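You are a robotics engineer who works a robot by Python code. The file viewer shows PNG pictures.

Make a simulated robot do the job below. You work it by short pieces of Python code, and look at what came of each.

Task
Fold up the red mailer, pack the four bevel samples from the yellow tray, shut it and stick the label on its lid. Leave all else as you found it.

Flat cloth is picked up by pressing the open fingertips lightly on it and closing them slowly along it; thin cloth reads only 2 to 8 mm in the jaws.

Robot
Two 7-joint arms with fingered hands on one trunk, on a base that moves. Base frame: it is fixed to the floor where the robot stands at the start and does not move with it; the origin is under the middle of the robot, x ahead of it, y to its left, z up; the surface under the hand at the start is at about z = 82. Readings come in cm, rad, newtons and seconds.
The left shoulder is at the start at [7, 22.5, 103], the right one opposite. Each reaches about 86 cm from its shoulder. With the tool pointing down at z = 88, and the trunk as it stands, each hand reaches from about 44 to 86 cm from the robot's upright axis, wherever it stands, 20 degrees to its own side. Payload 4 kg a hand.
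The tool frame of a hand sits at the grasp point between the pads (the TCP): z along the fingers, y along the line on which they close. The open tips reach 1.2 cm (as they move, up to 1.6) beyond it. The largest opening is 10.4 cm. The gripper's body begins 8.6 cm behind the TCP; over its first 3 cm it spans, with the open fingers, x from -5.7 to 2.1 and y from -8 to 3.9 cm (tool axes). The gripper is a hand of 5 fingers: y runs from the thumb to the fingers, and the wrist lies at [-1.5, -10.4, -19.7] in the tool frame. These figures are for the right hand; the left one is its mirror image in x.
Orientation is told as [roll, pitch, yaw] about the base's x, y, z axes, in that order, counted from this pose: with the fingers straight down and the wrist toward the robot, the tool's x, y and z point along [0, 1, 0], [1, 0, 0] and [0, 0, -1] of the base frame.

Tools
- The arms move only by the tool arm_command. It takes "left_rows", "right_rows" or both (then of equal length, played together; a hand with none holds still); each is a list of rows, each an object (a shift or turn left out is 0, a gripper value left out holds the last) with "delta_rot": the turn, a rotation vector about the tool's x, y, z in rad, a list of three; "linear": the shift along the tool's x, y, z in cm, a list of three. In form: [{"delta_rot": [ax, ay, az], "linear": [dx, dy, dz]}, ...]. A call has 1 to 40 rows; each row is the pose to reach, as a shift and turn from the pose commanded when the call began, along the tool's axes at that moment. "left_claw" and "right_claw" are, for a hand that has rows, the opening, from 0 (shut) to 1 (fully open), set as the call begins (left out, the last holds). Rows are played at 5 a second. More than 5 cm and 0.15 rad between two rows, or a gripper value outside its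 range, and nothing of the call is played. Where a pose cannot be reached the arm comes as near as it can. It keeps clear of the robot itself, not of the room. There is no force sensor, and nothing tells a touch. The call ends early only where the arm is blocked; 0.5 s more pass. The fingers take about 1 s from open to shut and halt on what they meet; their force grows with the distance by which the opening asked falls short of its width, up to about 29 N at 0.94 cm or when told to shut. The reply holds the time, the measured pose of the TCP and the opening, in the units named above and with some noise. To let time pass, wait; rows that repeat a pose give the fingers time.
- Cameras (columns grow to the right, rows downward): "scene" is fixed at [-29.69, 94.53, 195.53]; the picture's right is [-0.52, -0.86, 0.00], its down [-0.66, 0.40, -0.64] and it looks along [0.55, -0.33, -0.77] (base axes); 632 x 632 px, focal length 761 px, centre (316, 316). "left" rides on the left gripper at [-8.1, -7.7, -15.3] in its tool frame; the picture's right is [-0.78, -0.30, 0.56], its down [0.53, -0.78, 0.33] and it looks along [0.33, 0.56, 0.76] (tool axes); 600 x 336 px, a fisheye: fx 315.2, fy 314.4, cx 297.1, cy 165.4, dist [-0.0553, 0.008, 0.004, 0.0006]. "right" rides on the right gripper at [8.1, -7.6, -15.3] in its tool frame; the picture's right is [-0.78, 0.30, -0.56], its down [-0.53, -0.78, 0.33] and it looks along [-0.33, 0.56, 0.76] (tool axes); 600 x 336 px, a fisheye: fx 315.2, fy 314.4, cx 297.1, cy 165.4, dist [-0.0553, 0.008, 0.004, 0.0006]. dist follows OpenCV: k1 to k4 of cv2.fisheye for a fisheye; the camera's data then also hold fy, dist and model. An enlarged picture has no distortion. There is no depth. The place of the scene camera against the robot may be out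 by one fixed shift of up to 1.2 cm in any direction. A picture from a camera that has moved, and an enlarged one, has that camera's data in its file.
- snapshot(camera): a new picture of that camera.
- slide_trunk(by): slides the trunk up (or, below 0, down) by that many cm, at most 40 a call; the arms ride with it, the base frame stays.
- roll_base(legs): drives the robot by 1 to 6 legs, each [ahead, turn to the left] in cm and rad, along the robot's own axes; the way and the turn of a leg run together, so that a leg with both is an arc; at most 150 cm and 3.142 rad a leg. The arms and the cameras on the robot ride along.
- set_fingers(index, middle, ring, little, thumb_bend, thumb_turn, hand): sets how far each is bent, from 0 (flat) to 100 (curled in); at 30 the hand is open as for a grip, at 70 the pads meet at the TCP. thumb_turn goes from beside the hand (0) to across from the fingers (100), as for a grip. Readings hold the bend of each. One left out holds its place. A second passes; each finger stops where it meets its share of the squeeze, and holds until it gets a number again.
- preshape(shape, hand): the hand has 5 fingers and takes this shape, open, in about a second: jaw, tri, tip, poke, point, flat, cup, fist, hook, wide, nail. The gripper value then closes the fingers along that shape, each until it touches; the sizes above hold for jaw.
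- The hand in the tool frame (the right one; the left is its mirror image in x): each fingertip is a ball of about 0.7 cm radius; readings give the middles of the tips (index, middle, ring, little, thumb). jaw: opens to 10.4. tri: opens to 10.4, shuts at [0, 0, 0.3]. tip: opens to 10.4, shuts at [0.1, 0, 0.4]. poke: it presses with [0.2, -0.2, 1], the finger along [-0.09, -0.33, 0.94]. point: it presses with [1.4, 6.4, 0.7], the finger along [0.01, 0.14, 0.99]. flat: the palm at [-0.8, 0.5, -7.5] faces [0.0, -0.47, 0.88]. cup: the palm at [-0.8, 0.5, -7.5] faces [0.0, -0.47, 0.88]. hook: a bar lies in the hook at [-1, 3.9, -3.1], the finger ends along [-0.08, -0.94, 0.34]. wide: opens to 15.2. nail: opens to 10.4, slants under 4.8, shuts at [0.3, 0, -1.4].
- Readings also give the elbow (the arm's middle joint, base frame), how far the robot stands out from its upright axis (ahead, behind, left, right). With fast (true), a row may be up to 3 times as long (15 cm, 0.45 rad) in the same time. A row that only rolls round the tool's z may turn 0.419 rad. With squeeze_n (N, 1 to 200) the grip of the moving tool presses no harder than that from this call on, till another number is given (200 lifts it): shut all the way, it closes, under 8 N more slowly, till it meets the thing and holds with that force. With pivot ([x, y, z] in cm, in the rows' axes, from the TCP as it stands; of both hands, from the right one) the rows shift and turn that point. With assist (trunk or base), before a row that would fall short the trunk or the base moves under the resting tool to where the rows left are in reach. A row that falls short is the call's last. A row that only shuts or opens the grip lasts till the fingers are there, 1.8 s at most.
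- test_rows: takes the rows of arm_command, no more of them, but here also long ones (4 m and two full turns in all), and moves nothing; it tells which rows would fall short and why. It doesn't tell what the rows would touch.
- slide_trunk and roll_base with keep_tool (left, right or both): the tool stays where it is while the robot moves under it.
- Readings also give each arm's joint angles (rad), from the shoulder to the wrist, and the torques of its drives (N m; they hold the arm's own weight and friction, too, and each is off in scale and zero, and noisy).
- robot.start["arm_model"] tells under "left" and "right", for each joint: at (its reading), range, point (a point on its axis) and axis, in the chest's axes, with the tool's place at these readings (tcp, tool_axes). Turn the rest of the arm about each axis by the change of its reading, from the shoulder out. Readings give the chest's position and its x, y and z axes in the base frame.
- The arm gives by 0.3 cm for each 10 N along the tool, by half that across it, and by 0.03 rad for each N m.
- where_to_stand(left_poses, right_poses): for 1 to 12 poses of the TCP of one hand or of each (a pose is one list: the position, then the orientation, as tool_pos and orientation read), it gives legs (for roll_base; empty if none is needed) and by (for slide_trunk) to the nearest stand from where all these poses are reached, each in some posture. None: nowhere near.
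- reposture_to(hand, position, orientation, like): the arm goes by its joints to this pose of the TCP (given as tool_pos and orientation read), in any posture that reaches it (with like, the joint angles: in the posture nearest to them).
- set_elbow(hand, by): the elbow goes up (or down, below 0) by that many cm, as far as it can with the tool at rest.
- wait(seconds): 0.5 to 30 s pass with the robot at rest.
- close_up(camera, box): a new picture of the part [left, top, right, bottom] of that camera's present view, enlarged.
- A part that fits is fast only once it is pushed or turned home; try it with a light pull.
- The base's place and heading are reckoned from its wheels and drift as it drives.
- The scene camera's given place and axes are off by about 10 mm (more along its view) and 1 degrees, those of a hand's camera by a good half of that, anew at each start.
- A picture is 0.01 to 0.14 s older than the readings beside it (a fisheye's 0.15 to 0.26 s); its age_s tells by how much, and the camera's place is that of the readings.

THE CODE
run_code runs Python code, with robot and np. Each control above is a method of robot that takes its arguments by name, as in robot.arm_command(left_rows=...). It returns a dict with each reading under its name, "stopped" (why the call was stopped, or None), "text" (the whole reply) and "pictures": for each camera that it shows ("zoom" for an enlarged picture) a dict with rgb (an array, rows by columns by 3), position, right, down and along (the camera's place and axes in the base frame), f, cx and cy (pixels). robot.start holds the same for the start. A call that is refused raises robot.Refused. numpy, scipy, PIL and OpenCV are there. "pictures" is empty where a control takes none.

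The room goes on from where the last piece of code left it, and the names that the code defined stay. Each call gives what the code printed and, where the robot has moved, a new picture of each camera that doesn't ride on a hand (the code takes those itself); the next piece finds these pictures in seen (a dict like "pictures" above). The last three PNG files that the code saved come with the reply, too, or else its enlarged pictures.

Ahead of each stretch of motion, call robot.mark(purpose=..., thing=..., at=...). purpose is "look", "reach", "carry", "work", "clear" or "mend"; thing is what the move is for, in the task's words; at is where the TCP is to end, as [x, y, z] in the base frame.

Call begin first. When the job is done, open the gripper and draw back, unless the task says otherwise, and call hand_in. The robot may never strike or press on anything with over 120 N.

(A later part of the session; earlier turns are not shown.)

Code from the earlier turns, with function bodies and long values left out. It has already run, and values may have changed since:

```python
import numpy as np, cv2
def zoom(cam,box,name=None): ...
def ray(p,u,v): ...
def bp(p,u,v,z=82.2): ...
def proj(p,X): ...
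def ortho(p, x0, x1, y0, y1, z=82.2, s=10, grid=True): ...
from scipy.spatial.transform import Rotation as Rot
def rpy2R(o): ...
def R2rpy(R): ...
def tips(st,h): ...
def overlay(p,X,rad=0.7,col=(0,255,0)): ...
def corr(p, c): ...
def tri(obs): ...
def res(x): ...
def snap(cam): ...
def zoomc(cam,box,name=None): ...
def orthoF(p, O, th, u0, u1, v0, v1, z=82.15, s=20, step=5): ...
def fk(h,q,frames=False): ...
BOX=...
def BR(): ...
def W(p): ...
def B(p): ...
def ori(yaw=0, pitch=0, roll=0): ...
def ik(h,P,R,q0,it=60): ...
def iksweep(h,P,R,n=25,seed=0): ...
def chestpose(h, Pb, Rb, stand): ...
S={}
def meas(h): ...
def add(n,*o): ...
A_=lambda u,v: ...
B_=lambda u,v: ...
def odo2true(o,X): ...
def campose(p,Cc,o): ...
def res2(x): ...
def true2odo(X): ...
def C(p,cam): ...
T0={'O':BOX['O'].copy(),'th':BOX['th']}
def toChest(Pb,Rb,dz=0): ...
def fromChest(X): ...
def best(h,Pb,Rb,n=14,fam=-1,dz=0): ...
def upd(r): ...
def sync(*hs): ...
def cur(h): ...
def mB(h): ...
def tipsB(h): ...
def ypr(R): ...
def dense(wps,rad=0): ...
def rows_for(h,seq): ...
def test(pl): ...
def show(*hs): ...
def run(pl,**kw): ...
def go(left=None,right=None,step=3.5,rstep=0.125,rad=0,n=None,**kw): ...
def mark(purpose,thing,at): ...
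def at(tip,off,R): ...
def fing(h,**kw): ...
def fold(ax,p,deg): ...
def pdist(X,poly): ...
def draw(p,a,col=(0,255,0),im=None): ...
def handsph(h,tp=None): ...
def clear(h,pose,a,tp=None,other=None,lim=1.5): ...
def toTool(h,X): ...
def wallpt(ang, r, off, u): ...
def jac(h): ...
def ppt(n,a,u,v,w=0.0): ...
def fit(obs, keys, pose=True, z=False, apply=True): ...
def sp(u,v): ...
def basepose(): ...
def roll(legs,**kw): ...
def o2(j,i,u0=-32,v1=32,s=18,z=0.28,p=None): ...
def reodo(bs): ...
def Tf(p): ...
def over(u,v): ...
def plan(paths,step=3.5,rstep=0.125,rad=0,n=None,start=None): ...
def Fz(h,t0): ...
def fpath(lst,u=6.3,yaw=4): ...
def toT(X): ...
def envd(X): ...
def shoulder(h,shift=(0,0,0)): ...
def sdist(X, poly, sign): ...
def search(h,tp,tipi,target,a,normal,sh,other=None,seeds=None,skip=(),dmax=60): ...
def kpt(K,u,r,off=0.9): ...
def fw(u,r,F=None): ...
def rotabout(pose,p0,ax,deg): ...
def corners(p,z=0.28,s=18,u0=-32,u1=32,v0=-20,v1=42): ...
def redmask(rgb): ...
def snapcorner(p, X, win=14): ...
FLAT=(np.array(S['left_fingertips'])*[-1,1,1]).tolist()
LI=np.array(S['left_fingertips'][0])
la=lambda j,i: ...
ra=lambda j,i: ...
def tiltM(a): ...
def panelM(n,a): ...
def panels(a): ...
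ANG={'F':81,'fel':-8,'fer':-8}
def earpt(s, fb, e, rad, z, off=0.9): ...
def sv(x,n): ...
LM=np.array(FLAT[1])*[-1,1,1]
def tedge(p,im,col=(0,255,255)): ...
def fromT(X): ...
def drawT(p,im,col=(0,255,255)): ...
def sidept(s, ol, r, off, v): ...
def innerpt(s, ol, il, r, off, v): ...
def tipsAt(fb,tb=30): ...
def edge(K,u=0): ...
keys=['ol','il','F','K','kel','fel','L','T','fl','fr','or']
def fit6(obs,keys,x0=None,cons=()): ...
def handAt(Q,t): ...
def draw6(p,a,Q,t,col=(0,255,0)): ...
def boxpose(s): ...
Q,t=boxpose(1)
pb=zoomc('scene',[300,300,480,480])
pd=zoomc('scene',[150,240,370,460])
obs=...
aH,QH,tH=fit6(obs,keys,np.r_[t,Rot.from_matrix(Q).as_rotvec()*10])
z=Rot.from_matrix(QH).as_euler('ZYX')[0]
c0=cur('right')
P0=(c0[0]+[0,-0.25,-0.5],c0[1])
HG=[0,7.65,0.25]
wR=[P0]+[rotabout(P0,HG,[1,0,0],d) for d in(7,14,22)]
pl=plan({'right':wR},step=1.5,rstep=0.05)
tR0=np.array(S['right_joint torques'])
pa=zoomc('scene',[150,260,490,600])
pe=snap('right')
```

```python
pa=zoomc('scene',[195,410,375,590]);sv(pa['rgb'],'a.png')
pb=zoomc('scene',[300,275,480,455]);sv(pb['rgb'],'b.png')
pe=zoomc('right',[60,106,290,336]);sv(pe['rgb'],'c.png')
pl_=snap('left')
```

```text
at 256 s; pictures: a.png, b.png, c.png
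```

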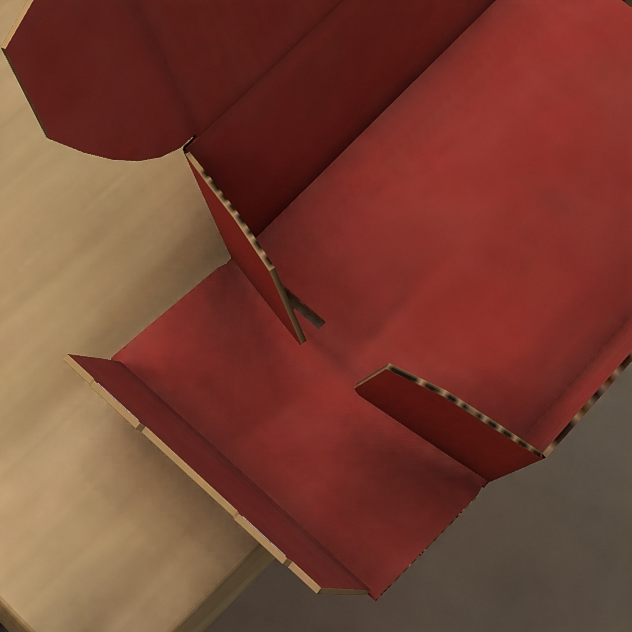

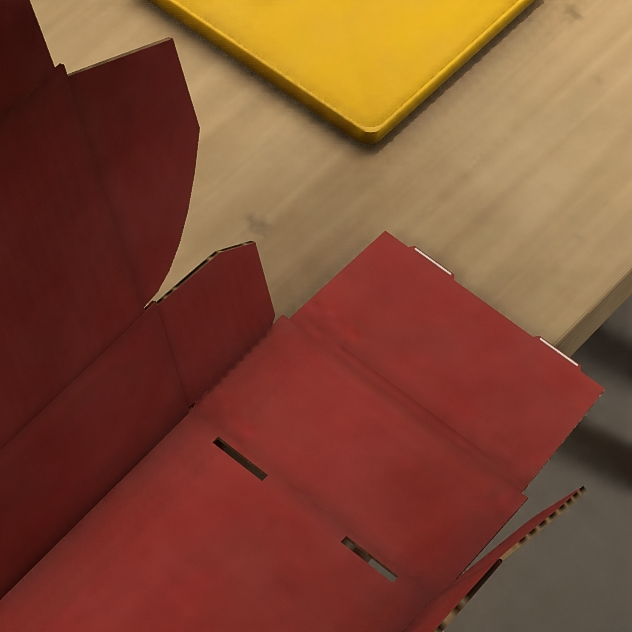

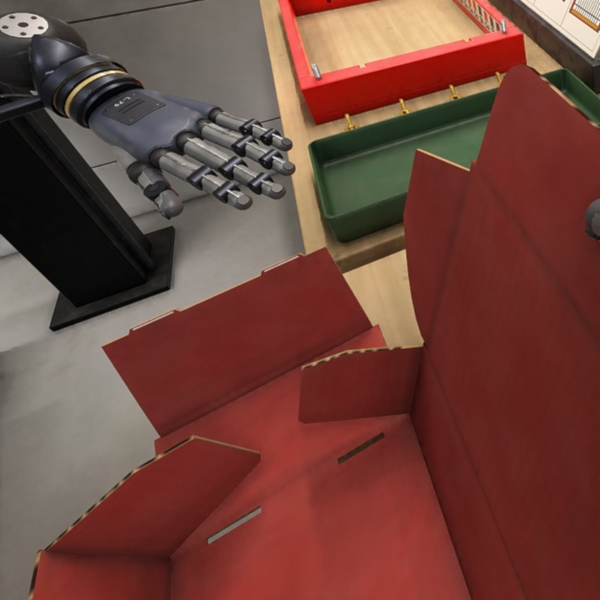

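```python
obs=[(pa,'ol',-19.75,7.8,0.14,112,359),(pa,'ol',-19.75,-7.8,0.14,377,599),(pa,'il',-27.65,7.1,0.14,71,354),(pa,'il',-27.65,-7.1,0.14,323,589),
(pa,'base',-11.25,2.4,0.14,326,322),
(pb,'ir',27.65,7.1,0.14,385,231),(pb,'ir',27.65,-7.1,0.14,604,391),(pb,'or',19.75,7.8,0.14,282,315),(pb,'or',19.75,-7.8,0.14,528,497),(pb,'base',11.25,-2.4,0.14,341,543),(pb,'base',11.7,-2.4,0.14,347,536),(pb,'base',11.25,5.6,0.14,212,443),(pb,'base',11.7,5.6,0.14,218,436),
(pa,'F',-11.85,-15.2,0,545,457),(pa,'K',-11.85,15.2,0.14,187,150),(pa,'kel',-19.05,8.35,0,303,343),(pa,'fel',-19.05,-13.45,0,389,366),(pb,'ker',19.05,13.45,0.14,255,243),
(pa,'fl',-17.6,27.25,0.14,5,49),(pa,'fl',-17.6,21.85,0.14,49,137),(pb,'fr',17.6,27.25,0.14,172,39),(pb,'fr',17.6,21.85,0.14,199,128),(pb,'L',11.1,30.2,0.14,62,65),
(pe,'il',-27.65,7.1,0.14,326,248),(pe,'il',-27.65,-7.1,0.14,103,347),(pe,'ol',-19.75,7.8,0.14,378,325),(pe,'ol',-19.75,-7.8,0.14,155,441),(pe,'fl',-17.6,27.25,0.14,417,150),(pe,'L',-11.1,30.2,0.14,472,163),(pe,'base',-11.47,5.6,0.14,384,435),(pe,'base',-11.47,2.4,0.14,338,461),(pe,'base',-11.47,-2.4,0.14,260,510),(pe,'base',-11.47,-5.6,0.14,207,542),(pe,'T',-9.35,36.9,0.14,512,69)]
aH,QH,tH=fit6(obs,keys,np.r_[0,-3,0,0,0,0])
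print({n:round(float((p@QH.T+tH)[:,2].min()),1) for n,p in panels(aH).items()})
print((panels(aH)['base']@QH.T+tH).round(2))
sv(draw(pl_,ANG),'a.png');sv(draw6(pl_,aH,QH,tH),'b.png')
```

```text
t [-0.1 -2.9  0.5] zyx [0.6 0.4 3.7] {'ol': 13.2, 'il': 54.1, 'F': 72.4, 'K': 64.5, 'kel': 73.3, 'fel': 76.2, 'L': -0.3, 'T': 0.6, 'fl': 5.8, 'fr': 1.0, 'or': -0.9} [0.09 0.08 0.14 0.06 0.16 0.08 0.15 0.13 0.05 0.08 0.04 0.13 0.16 0.11 0.08 0.06 0.03 0.09 0.06 0.09 0.02 0.03 0.11 0.06 0.15 0.14 0.01 0.11 0.1
 0.07 0.12 0.26 0.11 0.31]
{'base': 0.1, 'F': 0.1, 'K': 1.1, 'L': 8.1, 'T': 22.0, 'fer': 0.0, 'ker': 1.3, 'fr': 8.4, 'or': -0.1, 'ir': -0.1, 'fel': 0.6, 'kel': 1.6, 'fl': 8.5, 'ol': 0.2, 'il': 2.4}
[[-12.   -10.66   0.25]
 [ 12.   -10.39   0.1 ]
 [ 11.83   4.88   1.08]
 [-12.16   4.61   1.23]]
at 256 s; pictures: a.png, b.png
```

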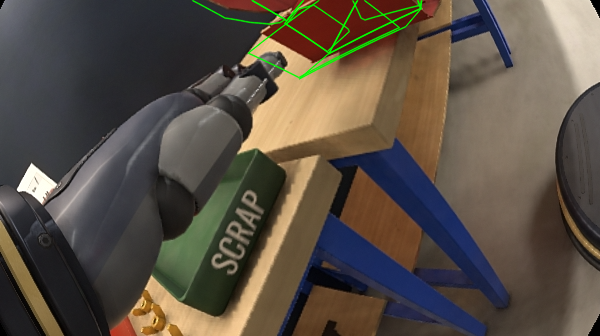

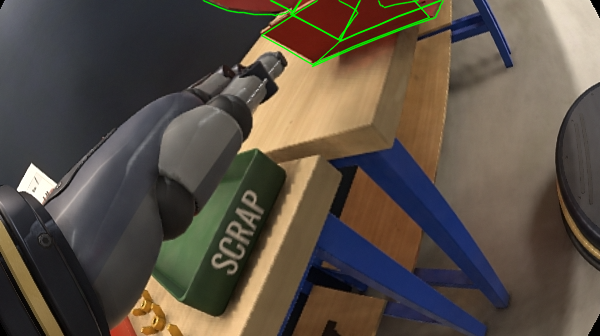

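```python
ANG.update({k:aH[k] for k in keys})
z=Rot.from_matrix(QH).as_euler('ZYX')[0]
BOX['O']=W([tH[0],tH[1],0]);BOX['th']=BOX['th']+z
c0=cur('right');HG=np.array([0,7.65,0.25])
hinge_now=np.array([0,7.65,1.15]);d=c0[0]-hinge_now;d[0]=0;d/=np.linalg.norm(d);print(d,np.degrees(np.arctan2(d[2],d[1])))
P0=(c0[0]+[0,0,-1.05],c0[1])
mark('work','red mailer back wall',rotabout(P0,HG,[1,0,0],20)[0])
go(right=[P0],n=4);show('right');print(Fz('right',tR0))
ANG['K']=67
pa=zoomc('scene',[150,260,490,600]);sv(draw(pa,ANG),'a.png')
pe=zoomc('right',[60,106,290,336]);sv(draw(pe,ANG),'c.png')
```

```text
[0.    0.358 0.934] 69.02701995902103
right TCP [ 1.68 16.95 24.82] ypr [51.8 21.9 39.7] err [-0.15 -0.13  0.12] [0.2 0.3 0. ] open 0.01 bend [53.0, 71.0, 68.0, 48.0, 70.0, 100.0]
   q [0.878, 0.311, -0.679, 1.442, 1.511, -1.063, 0.023] tau [15.21, 0.14, 4.39, 3.54, 0.49, 0.23, -0.16] elbow [ 36. -11.  24.]
   tips [[-0.55, 18.71, 25.78], [1.74, 17.65, 23.81], [2.31, 19.32, 23.3], [2.28, 22.67, 24.06], [0.91, 17.33, 25.52]]
5.0
at 257 s; pictures: scene, a.png, c.png
```

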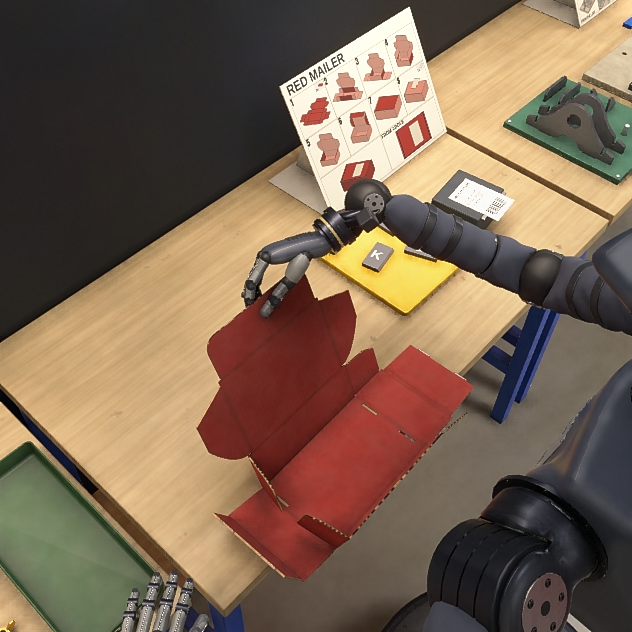

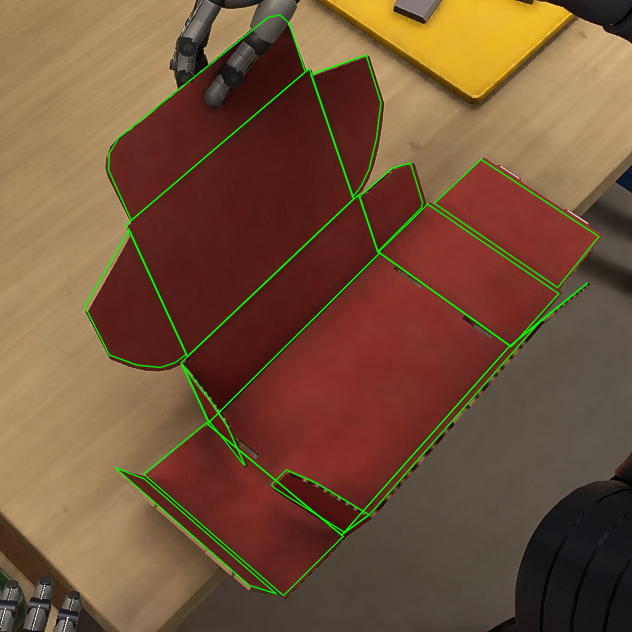

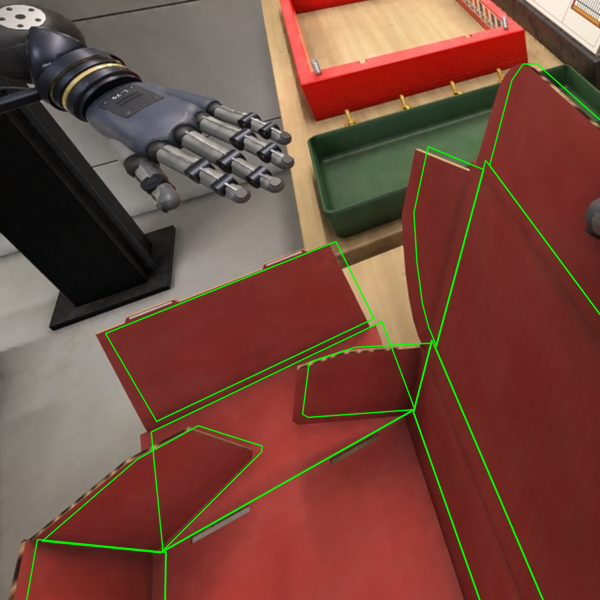

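```python
BOX['O']=W([-0.1,-0.35,0])
def swing(P,deg,rdeg,press):
    Q=rotabout(P,HG,[1,0,0],deg);d=Q[0]-HG;d[0]=0;d/=np.linalg.norm(d)
    return (Q[0]-d*press,rotabout(P,HG,[1,0,0],rdeg)[1])
P0=cur('right')
go(right=[swing(P0,2,1.5,0.15),swing(P0,6,5,0.22),swing(P0,11,9,0.25)],step=1.0);show('right');print(Fz('right',tR0))
ANG['K']=78
pa=zoomc('scene',[150,260,490,600]);sv(draw(pa,ANG),'a.png')
pe=zoomc('right',[60,106,290,336]);sv(draw(pe,ANG),'c.png')
```

```text
right TCP [ 1.91 12.37 25.87] ypr [55.4 27.8 32.8] err [-0.03 -0.17 -0.  ] [-0.4  0.1  0.1] open 0.01 bend [53.0, 71.0, 68.0, 48.0, 70.0, 100.0]
   q [0.777, 0.419, -0.686, 1.74, 1.412, -0.972, 0.093] tau [15.52, 1.08, 5.7, 3.67, 0.56, 0.86, 0.08] elbow [ 39. -13.  22.]
   tips [[-0.33, 13.96, 27.07], [2.06, 13.22, 25.08], [2.54, 14.93, 24.72], [2.5, 18.14, 25.96], [1.14, 12.64, 26.61]]
4.0
at 259 s; pictures: scene, a.png, c.png
```

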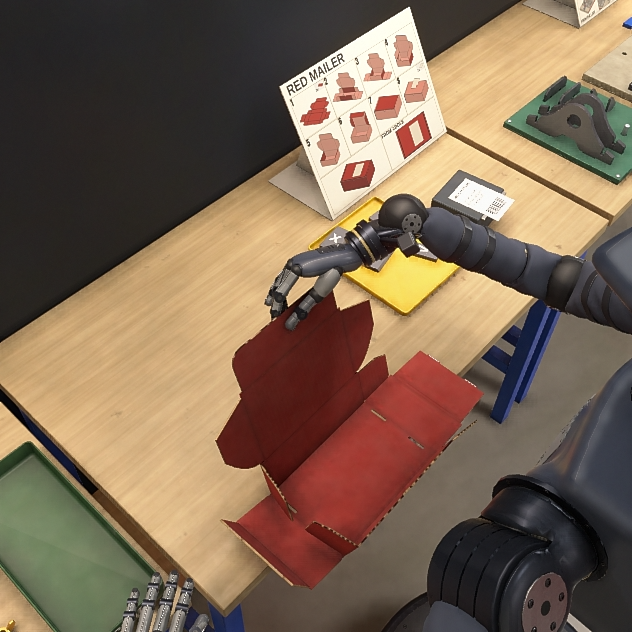

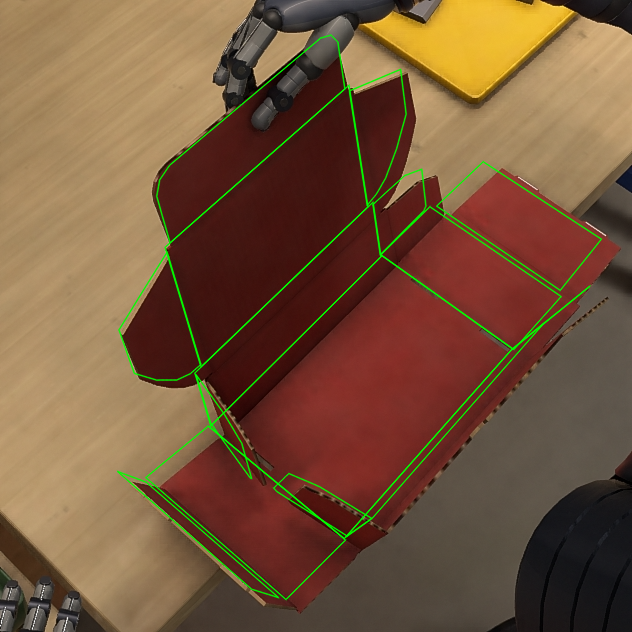

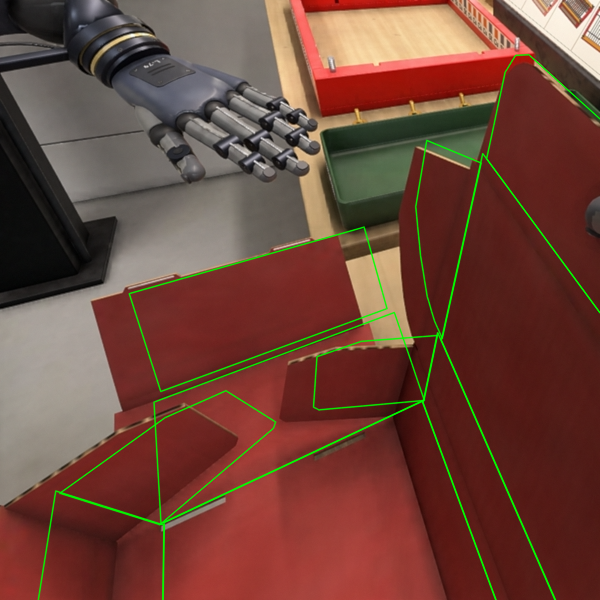

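```python
c0=cur('right')
dth=T0['th']-BOX['th'];print(np.degrees(dth),Tf([0,0,0]))
Qz=Rot.from_rotvec([0,0,dth*0.9]).as_matrix();Qx=lambda d:Rot.from_rotvec([np.radians(d),0,0]).as_matrix()
top=fromT([1.0+1.9,-8.0+7.65+0.4,0]);print(top)
Rf=Qz@Qx(10)@c0[1]
wR=[(c0[0]+[0,-0.3,3],Qx(1)@c0[1]),(np.r_[top[:2]+[0,0.3],33.5],Rot.from_rotvec([0,0,dth*0.5]).as_matrix()@Qx(6)@c0[1]),(np.r_[top[:2],37.3],Rf)]
pl=plan({'right':wR},step=1.6,rad=1.5);print(test(pl)[:40])
mark('mend','red mailer',np.r_[top[:2],26.7])
run(pl);show('right')
pa=zoomc('scene',[150,260,490,600]);sv(pa['rgb'],'a.png')
pl_=snap('left');sv(pl_['rgb'],'b.png')
```

```text
-3.1511416604874545 [  0.945 -11.243   0.   ]
[ 2.573 11.169  0.   ]
every row is in reach
right fingertips a
right TCP [ 2.61 10.98 37.28] ypr [55.5 33.9 23.8] err [ 0.04 -0.19 -0.02] [ 0.1 -0.4  0.1] open 0.01 bend [53.0, 71.0, 68.0, 48.0, 70.0, 100.0]
   q [0.935, 0.452, -0.627, 1.93, 1.302, -1.028, 0.3] tau [15.61, 0.21, 6.66, 2.39, 0.18, 1.23, 0.07] elbow [ 40. -11.  27.]
   tips [[0.44, 12.44, 38.73], [2.81, 11.95, 36.66], [3.38, 13.67, 36.62], [3.48, 16.6, 38.42], [1.84, 11.15, 38.06]]
at 261 s; pictures: scene, a.png, b.png
```

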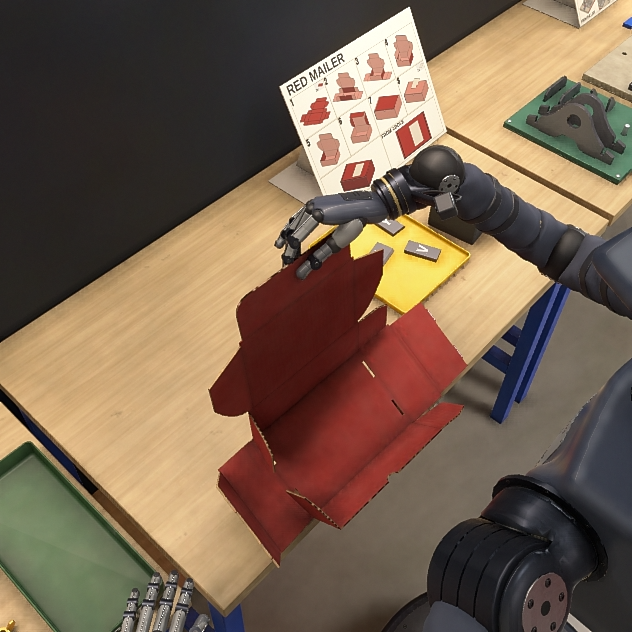

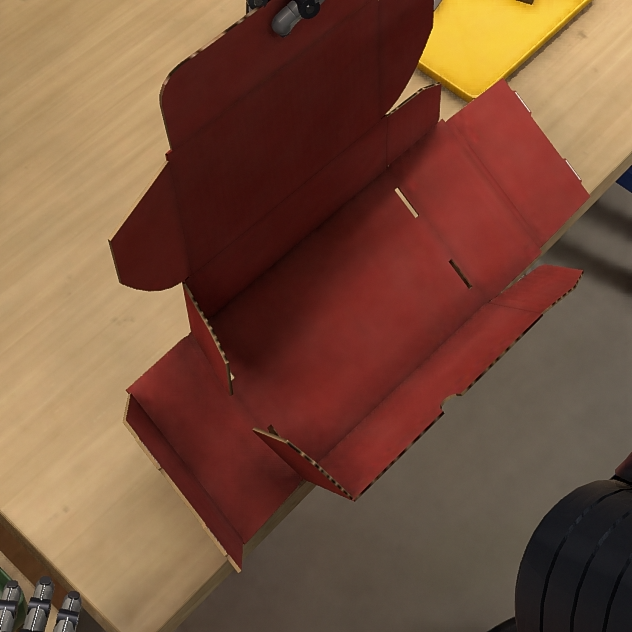

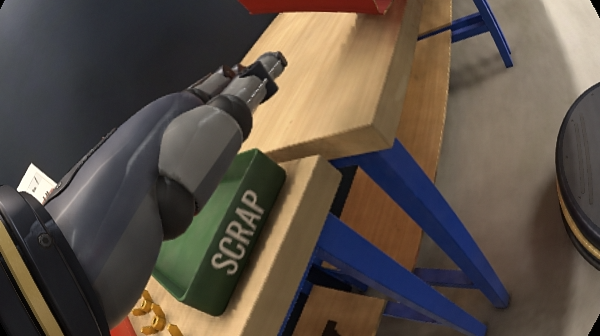

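```python
pe=zoomc('right',[60,106,290,336]);sv(pe['rgb'],'c.png')
obs=[(pa,'ol',-19.75,7.8,0.14,127,390),(pa,'ol',-19.75,-7.8,0.14,244,545),(pa,'il',-27.65,-7.1,0.14,241,570),
(pa,'ir',27.65,7.1,0.14,506,81),(pa,'ir',27.65,-7.1,0.14,589,195),(pa,'or',19.75,7.8,0.14,444,121),(pa,'base',11.47,-2.4,0.14,451,261),(pa,'base',11.47,-5.6,0.14,469,287),(pa,'base',11.47,5.6,0.14,397,188),(pa,'base',11.47,2.4,0.14,416,216),
(pa,'F',-11.85,-15.2,0,354,500),(pa,'K',-11.85,15.2,0.14,185,284),(pa,'kel',-19.05,8.35,0,233,393),(pa,'fel',-19.05,-13.45,0,254,429),(pa,'ker',19.05,13.45,0.14,440,85),(pa,'fer',19.05,-13.45,0,583,271),
(pa,'fl',-17.6,27.25,0.14,110,240),(pa,'fl',-17.6,21.85,0.14,121,283),(pa,'L',-11.1,30.2,0.14,168,154),(pa,'T',-9.35,36.9,0.14,168,78)]
tp=tipsB('right')
aH,QH,tH=fit6(obs,keys,np.r_[0,5,6,6,0,0],cons=[('T',tp[4],0.95)])
print({n:round(float((p@QH.T+tH)[:,2].min()),1) for n,p in panels(aH).items()})
print(toT(panels(aH)['base']@QH.T+tH).round(2), toT(cur('right')[0]))
sv(draw6(pe,aH,QH,tH),'c.png');sv(draw6(pa,aH,QH,tH),'a.png')
```

```text
t [1.1 3.5 6.6] zyx [-4.1 -1.  32.7] {'ol': 13.3, 'il': 54.2, 'F': 76.7, 'K': 54.1, 'kel': 75.7, 'fel': 80.3, 'L': -1.4, 'T': -3.6, 'fl': 5.7, 'fr': 1.0, 'or': -0.6} [0.04 0.08 0.01 0.31 0.31 0.16 0.16 0.16 0.17 0.27 0.44 0.13 0.12 2.34 0.17 0.15 0.03 0.04 0.18 0.17 0.02]
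{'base': 2.4, 'F': 2.4, 'K': 10.7, 'L': 18.3, 'T': 33.2, 'fer': 2.5, 'ker': 11.4, 'fr': 18.9, 'or': 2.8, 'ir': 3.1, 'fel': 2.7, 'kel': 11.0, 'fl': 18.5, 'ol': 2.3, 'il': 4.2}
[[-10.14 -13.98   2.41]
 [ 13.85 -14.37   2.83]
 [ 13.91  -1.5   11.1 ]
 [-10.08  -1.1   10.67]] [ 2.9   0.05 37.3 ]
at 261 s; pictures: c.png, a.png
```

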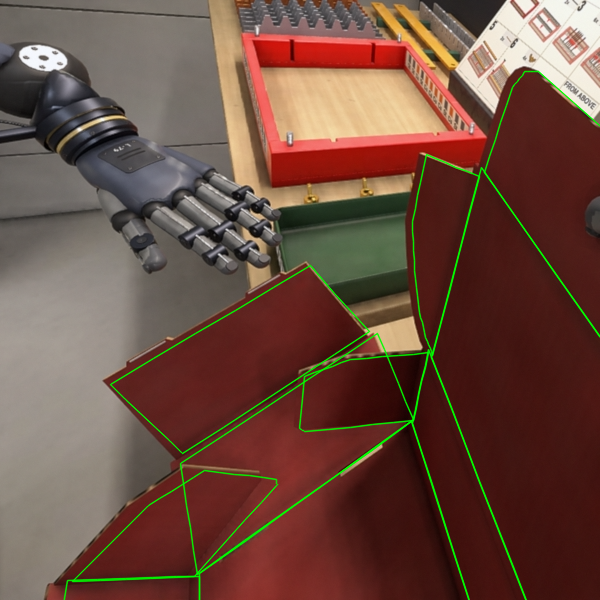

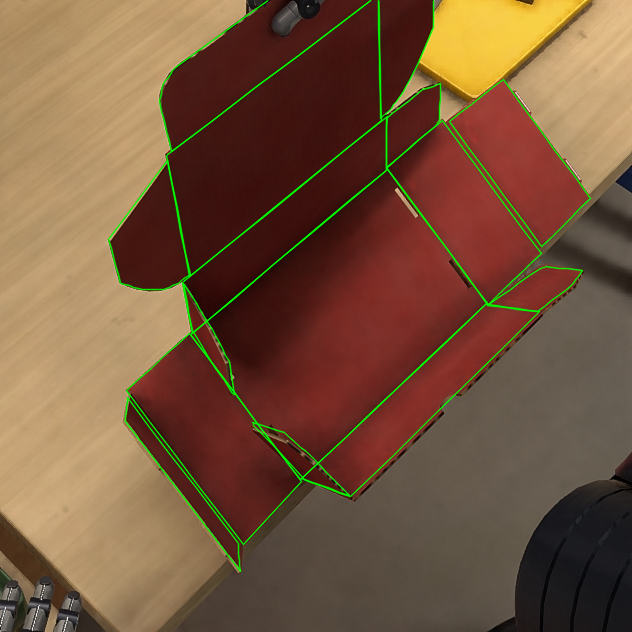

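```python
c0=cur('right');Rz=Rot.from_rotvec([0,0,np.radians(1.0)]).as_matrix();Ry=Rot.from_rotvec([0,np.radians(0.7),0]).as_matrix()
Rf=Rz@Ry@Qx(4.5)@c0[1]
wR=[(c0[0]+[0,0.9,-1.5],Rf),(np.r_[c0[0][:2]+[0,0.9],30],Rf),(np.r_[c0[0][:2]+[0,0.6],26.9],Rf)]
pl=plan({'right':wR},step=1.2);print(test(pl)[:40])
mark('mend','red mailer',wR[-1][0])
run(pl);show('right');tR0=np.array(S['right_joint torques'])
pa=zoomc('scene',[190,390,370,570]);sv(pa['rgb'],'a.png')
pb=zoomc('scene',[300,275,480,455]);sv(pb['rgb'],'b.png')
pe=zoomc('right',[60,106,290,336]);sv(pe['rgb'],'c.png')
```

```text
every row is in reach
right fingertips a
right TCP [ 2.65 11.62 26.94] ypr [57.7 37.6 20.8] err [ 0.07 -0.15  0.04] [-0.  0.  0.] open 0.01 bend [53.0, 71.0, 68.0, 48.0, 70.0, 100.0]
   q [0.689, 0.476, -0.663, 1.894, 1.306, -0.817, -0.012] tau [14.21, 0.64, 5.43, 3.76, 0.3, 1.09, -0.02] elbow [ 41. -16.  21.]
   tips [[0.48, 12.94, 28.54], [2.84, 12.6, 26.32], [3.37, 14.37, 26.47], [3.45, 17.16, 28.49], [1.89, 11.73, 27.74]]
at 264 s; pictures: scene, a.png, b.png, c.png
```

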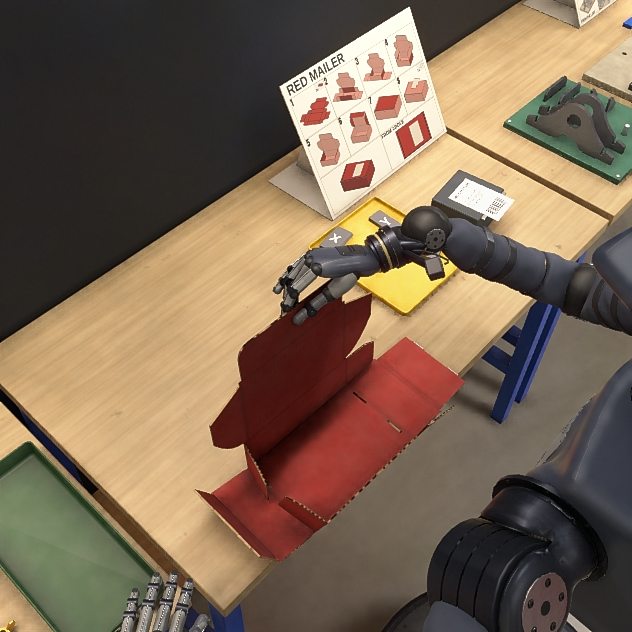

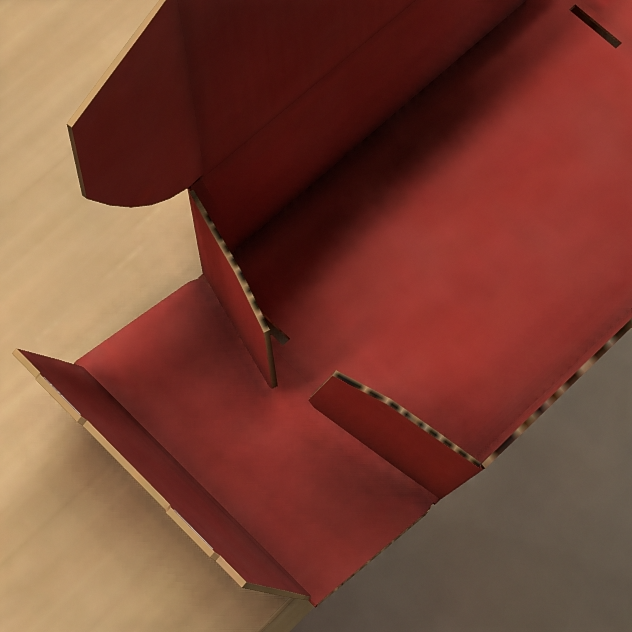

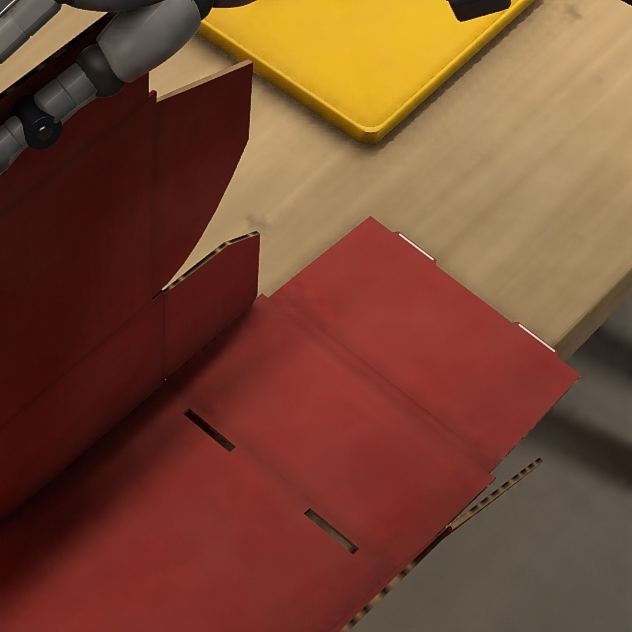

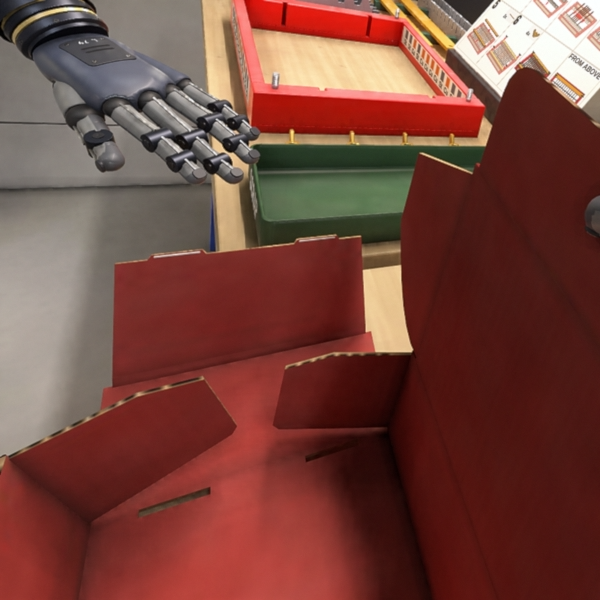

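```python
ANG['K']=88
obs=[(pa,'ol',-19.75,7.8,0.14,76,363),(pa,'ol',-19.75,-7.8,0.14,316,605),(pa,'il',-27.65,7.1,0.14,19,349),(pa,'il',-27.65,-7.1,0.14,248,583),
(pa,'base',-11.25,2.4,0.14,290,338),
(pb,'ir',27.65,7.1,0.14,371,216),(pb,'ir',27.65,-7.1,0.14,579,377),(pb,'or',19.75,7.8,0.14,262,293),(pb,'or',19.75,-7.8,0.14,495,480),(pb,'base',11.25,-2.4,0.14,303,514),(pb,'base',11.7,-2.4,0.14,310,508),(pb,'base',11.25,5.6,0.14,183,414),(pb,'base',11.7,5.6,0.14,190,408),
(pa,'F',-11.85,-15.2,0,483,466),(pa,'K',-11.85,15.2,0.14,191,188),(pa,'kel',-19.05,8.35,0,274,386),(pa,'fel',-19.05,-13.45,0,336,373),(pb,'ker',19.05,13.45,0.14,258,234),(pb,'fer',19.05,-13.45,0,541,460),
(pa,'fl',-17.6,27.25,0.14,73,127),(pa,'fl',-17.6,21.85,0.14,85,197),(pb,'fr',17.6,27.25,0.14,253,65),(pb,'fr',17.6,21.85,0.14,249,140),(pb,'L',11.1,30.2,0.14,154,92),
(pe,'il',-27.65,7.1,0.14,360,237),(pe,'il',-27.65,-7.1,0.14,115,264),(pe,'ol',-19.75,7.8,0.14,371,332),(pe,'ol',-19.75,-7.8,0.14,104,388),(pe,'fl',-17.6,27.25,0.14,421,154),(pe,'L',-11.1,30.2,0.14,477,165),(pe,'base',-11.47,2.4,0.14,306,459),(pe,'base',-11.47,-2.4,0.14,210,490),(pe,'base',-11.47,-5.6,0.14,140,514),(pe,'T',-9.35,36.9,0.14,516,70)]
aH,QH,tH=fit6(obs,keys,np.r_[0,3,0,0,0,0])
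print((panels(aH)['base']@QH.T+tH).round(2))
ANG.update({k:aH[k] for k in keys})
z=Rot.from_matrix(QH).as_euler('ZYX')[0]
BOX['O']=W([tH[0],tH[1],0]);BOX['th']=BOX['th']+z
print(Tf([0,0,0]),np.degrees(BOX['th']-T0['th']));show('left','right')
```

```text
t [0.5 3.4 0.1] zyx [-3.4  0.2  1.8] {'ol': 13.4, 'il': 53.2, 'F': 74.1, 'K': 82.7, 'kel': 73.2, 'fel': 77.1, 'L': 2.9, 'T': 4.4, 'fl': 6.1, 'fr': 2.5, 'or': -1.1} [0.11 0.16 0.14 0.15 0.23 0.1  0.09 0.12 0.08 0.04 0.03 0.08 0.09 0.06 0.06 0.1  0.05 0.11 0.15 0.06 0.08 0.05 0.04 0.07 0.21 0.05 0.17 0.04 0.06
 0.06 0.06 0.26 0.14 0.14]
[[-11.95  -3.48   0.06]
 [ 12.01  -4.9   -0.04]
 [ 12.92  10.37   0.44]
 [-11.04  11.79   0.53]]
[ 1.242 -7.772  0.   ] -0.2495041057223898
left TCP [-39.72  -7.     3.87] ypr [-52.8  22.2   4.5] err [-0.13 -0.03  0.06] [0.5 0.2 0.4] open 0.0 bend [0.0, 1.0, 0.0, 0.0, 32.0, 0.0]
   q [-0.648, 0.934, 0.449, 1.602, 2.143, -1.044, -1.653] tau [1.61, 10.24, 6.2, 3.62, 1.06, -0.07, 0.1] elbow [-45. -46.  27.]
   tips [[-32.38, -3.55, 9.68], [-33.03, -1.02, 9.36], [-34.92, 0.18, 10.04], [-38.33, 0.31, 10.41], [-34.14, -8.59, 10.04]]
right TCP [ 1.67  8.29 26.94] ypr [61.1 37.6 20.8] err [ 0.08 -0.14  0.04] [-0.  0.  0.] open 0.01 bend [53.0, 71.0, 68.0, 48.0, 70.0, 100.0]
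   q [0.689, 0.476, -0.663, 1.894, 1.306, -0.817, -0.012] tau [14.21, 0.64, 5.43, 3.76, 0.3, 1.09, -0.02] elbow [ 41. -17.  21.]
   tips [[-0.57, 9.47, 28.54], [1.81, 9.27, 26.32], [2.22, 11.08, 26.47], [2.15, 13.86, 28.49], [0.91, 8.35, 27.74]]
at 264 s; pictures: none, as the robot has not moved
```

```python
c0=cur('right')
wR=[(c0[0]+[0,0,-0.65],c0[1]),(c0[0]+[0,-1.2,-0.75],Qx(-1)@c0[1])]
mark('work','red mailer back wall',wR[-1][0])
go(right=wR,step=0.3);show('right');print(Fz('right',tR0))
ANG['K']=87
pa=zoomc('scene',[170,260,490,580]);sv(draw(pa,ANG),'a.png')
pe=zoomc('right',[60,106,290,336]);sv(draw(pe,ANG),'c.png')
```

```text
right TCP [ 1.6   7.13 26.67] ypr [61.1 37.7 21.1] err [ 0.01 -0.1   0.52] [ 0.8  0.3 -0.1] open 0.01 bend [52.0, 71.0, 68.0, 48.0, 70.0, 100.0]
   q [0.663, 0.489, -0.665, 1.932, 1.281, -0.81, 0.016] tau [10.32, 2.2, 2.6, 3.32, 0.09, -0.06, 0.03] elbow [ 42. -18.  21.]
   tips [[-0.71, 8.37, 28.37], [1.63, 8.2, 26.1], [2.16, 9.92, 26.19], [2.1, 12.71, 28.2], [0.84, 7.19, 27.47]]
7.1
at 266 s; pictures: scene, a.png, c.png
```

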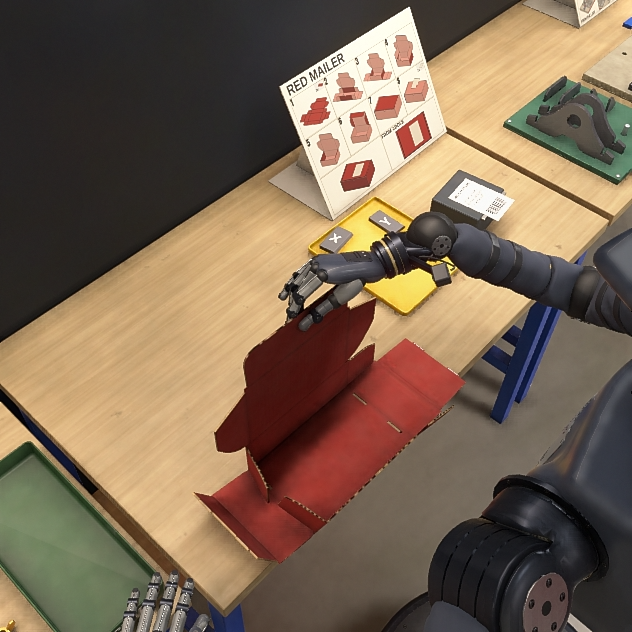

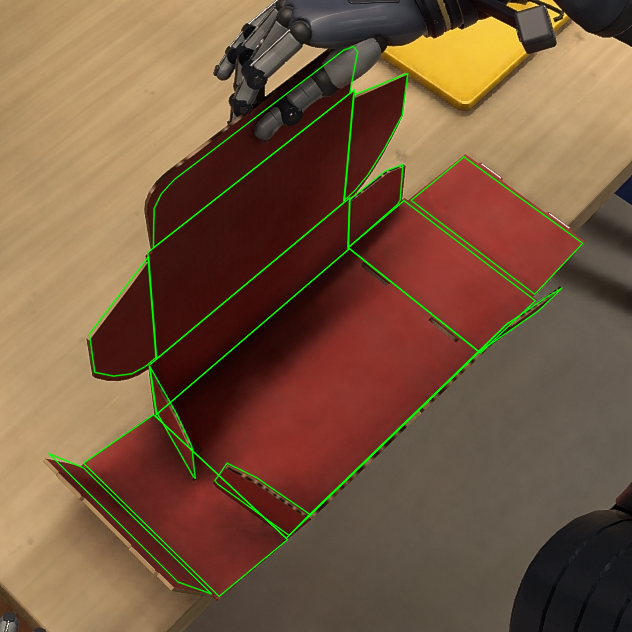

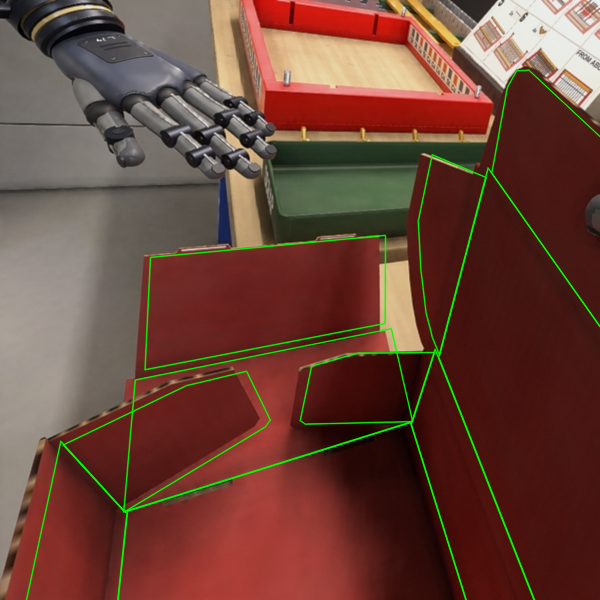

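```python
pa=zoomc('scene',[190,390,370,570]);sv(pa['rgb'],'a.png');sv(pe['rgb'],'c.png')
pb=zoomc('scene',[300,275,480,455]);sv(pb['rgb'],'b.png')
```

```text
at 266 s; pictures: a.png, c.png, b.png
```

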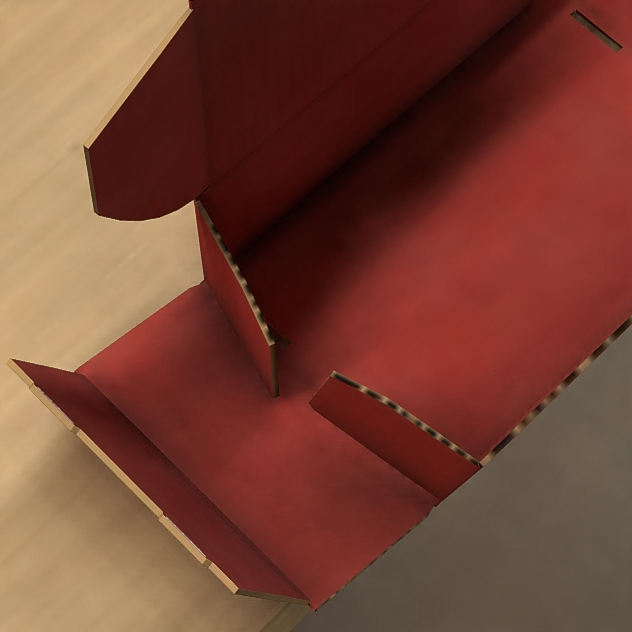

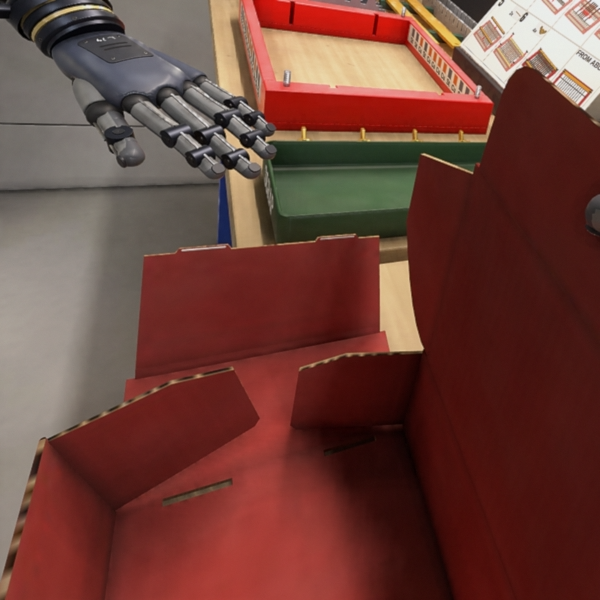

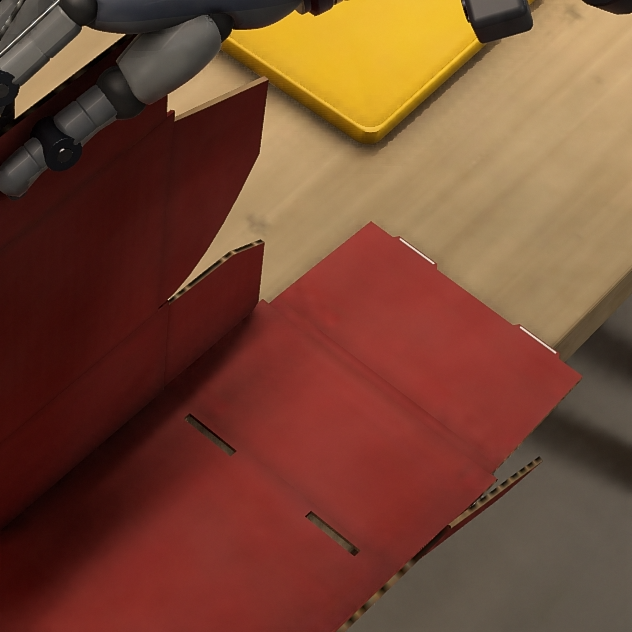

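```python
obs=[(pa,'ol',-19.75,7.8,0.14,76,371),(pa,'ol',-19.75,-7.8,0.14,316,609),(pa,'il',-27.65,7.1,0.14,13,359),(pa,'il',-27.65,-7.1,0.14,239,590),
(pb,'ir',27.65,7.1,0.14,372,221),(pb,'ir',27.65,-7.1,0.14,581,378),(pb,'or',19.75,-7.8,0.14,497,481),(pb,'base',11.25,-2.4,0.14,304,517),(pb,'base',11.7,-2.4,0.14,311,511),(pb,'base',11.25,5.6,0.14,185,419),(pb,'base',11.7,5.6,0.14,191,413),
(pa,'F',-11.85,-15.2,0,482,465),(pa,'K',-11.85,15.2,0.14,197,201),(pa,'kel',-19.05,8.35,0,277,395),(pa,'fel',-19.05,-13.45,0,335,373),(pb,'ker',19.05,13.45,0.14,263,241),(pb,'fer',19.05,-13.45,0,541,459),
(pa,'fl',-17.6,27.25,0.14,89,149),(pa,'fl',-17.6,21.85,0.14,98,213),(pb,'fr',17.6,27.25,0.14,268,81),(pb,'fr',17.6,21.85,0.14,260,153),(pb,'L',11.1,30.2,0.14,171,111),(pa,'L',-11.1,30.2,0.14,192,0),
(pe,'il',-27.65,7.1,0.14,379,237),(pe,'il',-27.65,-7.1,0.14,143,256),(pe,'ol',-19.75,7.8,0.14,385,332),(pe,'ol',-19.75,-7.8,0.14,126,380),(pe,'fl',-17.6,27.25,0.14,423,154),(pe,'L',-11.1,30.2,0.14,477,164),(pe,'base',-11.47,2.4,0.14,324,450),(pe,'base',-11.47,-2.4,0.14,232,483),(pe,'base',-11.47,-5.6,0.14,162,503),(pe,'T',-9.35,36.9,0.14,516,70)]
fit(obs,['ol','il','F','K','kel','fel','L','T','fl','fr','fer','ker'])
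best_=9
for ol in range(10,95,5):
    a=dict(ANG);a['ol']=ol;PP=panels(a);X=np.array([ppt('il',a,-u,7.35-(u-20.25)*0.034) for u in np.linspace(20.25,27.65,12)])
    d=min(pdist(X,PP[n]).min() for n in('fl','L'));print(ol,round(d,2),end='; ')
print()
wL=[at([-24,-10.8,5],LM,ori(-25,25,2)),at([-19.0,-9.3,-0.5],LM,ori(-8,30,0)),at([-18.7,-6.9,-0.5],LM,ori(-8,30,0))]
print(fromT([-17.5,-13.38-0.3,0]))
pl=plan({'left':wL},rad=1.5,step=3)
for p in pl['left']: print(p[0].round(1),clear('left',p,ANG,tp=FLAT,lim=0.8))
print(test(pl)[:40])
wL2=[at([-18.7,-6.85,1.4],LM,ori(-10,30,2))]+[at(sidept(-1,ol,6.2,-0.88,v),LI,ori(yw,28,8)) for ol,v,yw in[(32,-6.6,-18),(50,-6.3,-28),(70,-6.1,-38),(91,-6.0,-46)]]
for p,ol in zip(wL2,(19,32,50,70,91)):
    a=dict(ANG);a['ol']=ol;print(ol,clear('left',p,a,tp=FLAT,lim=0.8,other=(mB('right'),None)))
```

```text
shift [-0.109 -0.243  0.   ] turn 0.28 {'ol': 12.0, 'il': 51.9, 'F': 74.1, 'K': 85.9, 'kel': 73.1, 'fel': 76.7, 'L': 4.4, 'T': 2.9, 'fl': 6.3, 'fr': 2.1, 'fer': -6.8, 'ker': 0.3} res [0.21 0.28 0.23 0.29 0.38 0.1  0.06 0.08 0.1  0.21 0.25 0.16 0.13 0.15 0.02 0.16 0.01 0.21 0.14 0.02 0.13 0.19 0.14 0.14 0.13 0.33 0.12 0.12 0.23
 0.25 0.34 0.35 0.11]
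10 8.07; 15 6.92; 20 5.74; 25 4.54; 30 3.32; 35 2.1; 40 0.92; 45 0.3; 50 0.32; 55 0.36; 60 0.41; 65 0.44; 70 0.45; 75 0.52; 80 0.53; 85 0.54; 90 0.62; 
[-18.636  -5.656   0.   ]
[-38.9  -7.2   3.5] []
[-37.5  -8.6   3. ] []
[-35.7 -10.4   2.2] []
[-33.8 -12.2   1.5] []
[-32.  -14.1   0.7] []
[-30.1 -15.9  -0. ] []
[-28.3 -17.8  -0.8] []
[-26.2 -18.9  -1.9] []
[-24.1 -18.5  -3.6] []
[-22.  -18.1  -5.2] []
[-19.9 -17.7  -6.9] []
[-19.  -16.1  -7.5] []
[-18.9 -15.2  -7.5] [('table', 'middleT', 0.5)]
every row is in reach
left fingertips at
19 [('ol', 'indexT', 0.1)]
32 [('ol', 'indexT', -0.0)]
50 [('ol', 'indexT', 0.2)]
70 [('ol', 'indexT', 0.2)]
91 [('fel', 'indexT', -0.5), ('ol', 'indexT', 0.1)]
at 266 s; pictures: scene
```

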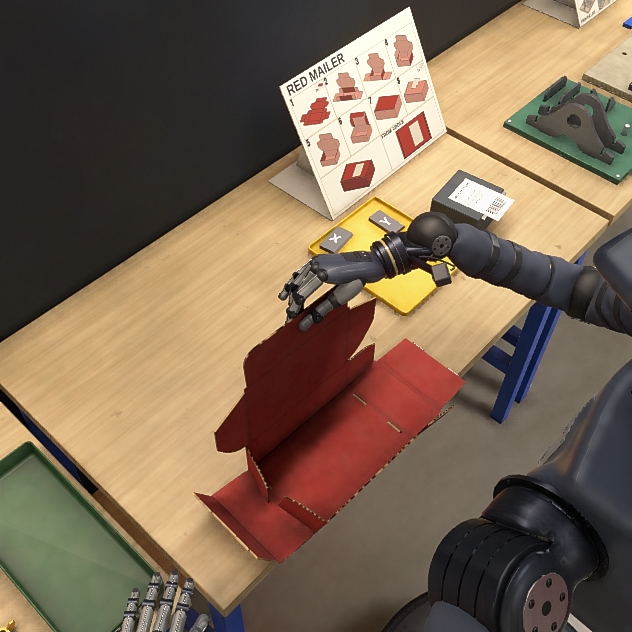

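```python
c0=cur('right')
pl=plan({'left':wL,'right':[(c0[0]+[0,1.3,0],c0[1])]},rad=1.5,step=3)
mark('reach','red mailer left side wall',wL[-1][0])
run(pl);show('left','right');print(Fz('right',tR0))
ANG['K']=84;ANG['L']=3.5
pa=zoomc('scene',[190,420,370,600]);sv(draw(pa,ANG),'a.png')
```

```text
left TCP [-18.85 -14.83  -7.39] ypr [-7.7 30.4 -0.1] err [0.01 0.33 0.1 ] [ 0.3 -0.2  0.3] open 0.0 bend [0.0, 1.0, 0.0, 0.0, 32.0, 0.0]
   q [-0.876, 0.016, 0.145, 1.955, 2.007, -0.248, -1.977] tau [-3.47, -0.15, 1.02, 7.69, 0.45, -0.69, 0.03] elbow [-19. -60.  20.]
   tips [[-16.71, -8.05, -0.4], [-18.84, -6.62, -0.83], [-21.16, -7.21, -0.36], [-23.68, -9.54, -0.55], [-14.42, -12.89, -0.44]]
right TCP [ 1.71  8.5  26.53] ypr [60.8 37.5 21.3] err [-0.02 -0.26  0.38] [0.5 0.2 0. ] open 0.0 bend [52.0, 71.0, 68.0, 48.0, 70.0, 100.0]
   q [0.686, 0.475, -0.667, 1.883, 1.311, -0.815, -0.017] tau [11.85, 1.46, 3.8, 3.3, -0.02, 0.15, -0.01] elbow [ 41. -17.  21.]
   tips [[-0.61, 9.75, 28.22], [1.88, 9.5, 25.79], [2.27, 11.28, 26.03], [2.22, 14.09, 28.03], [0.82, 8.52, 27.32]]
4.4
at 269 s; pictures: scene, a.png
```

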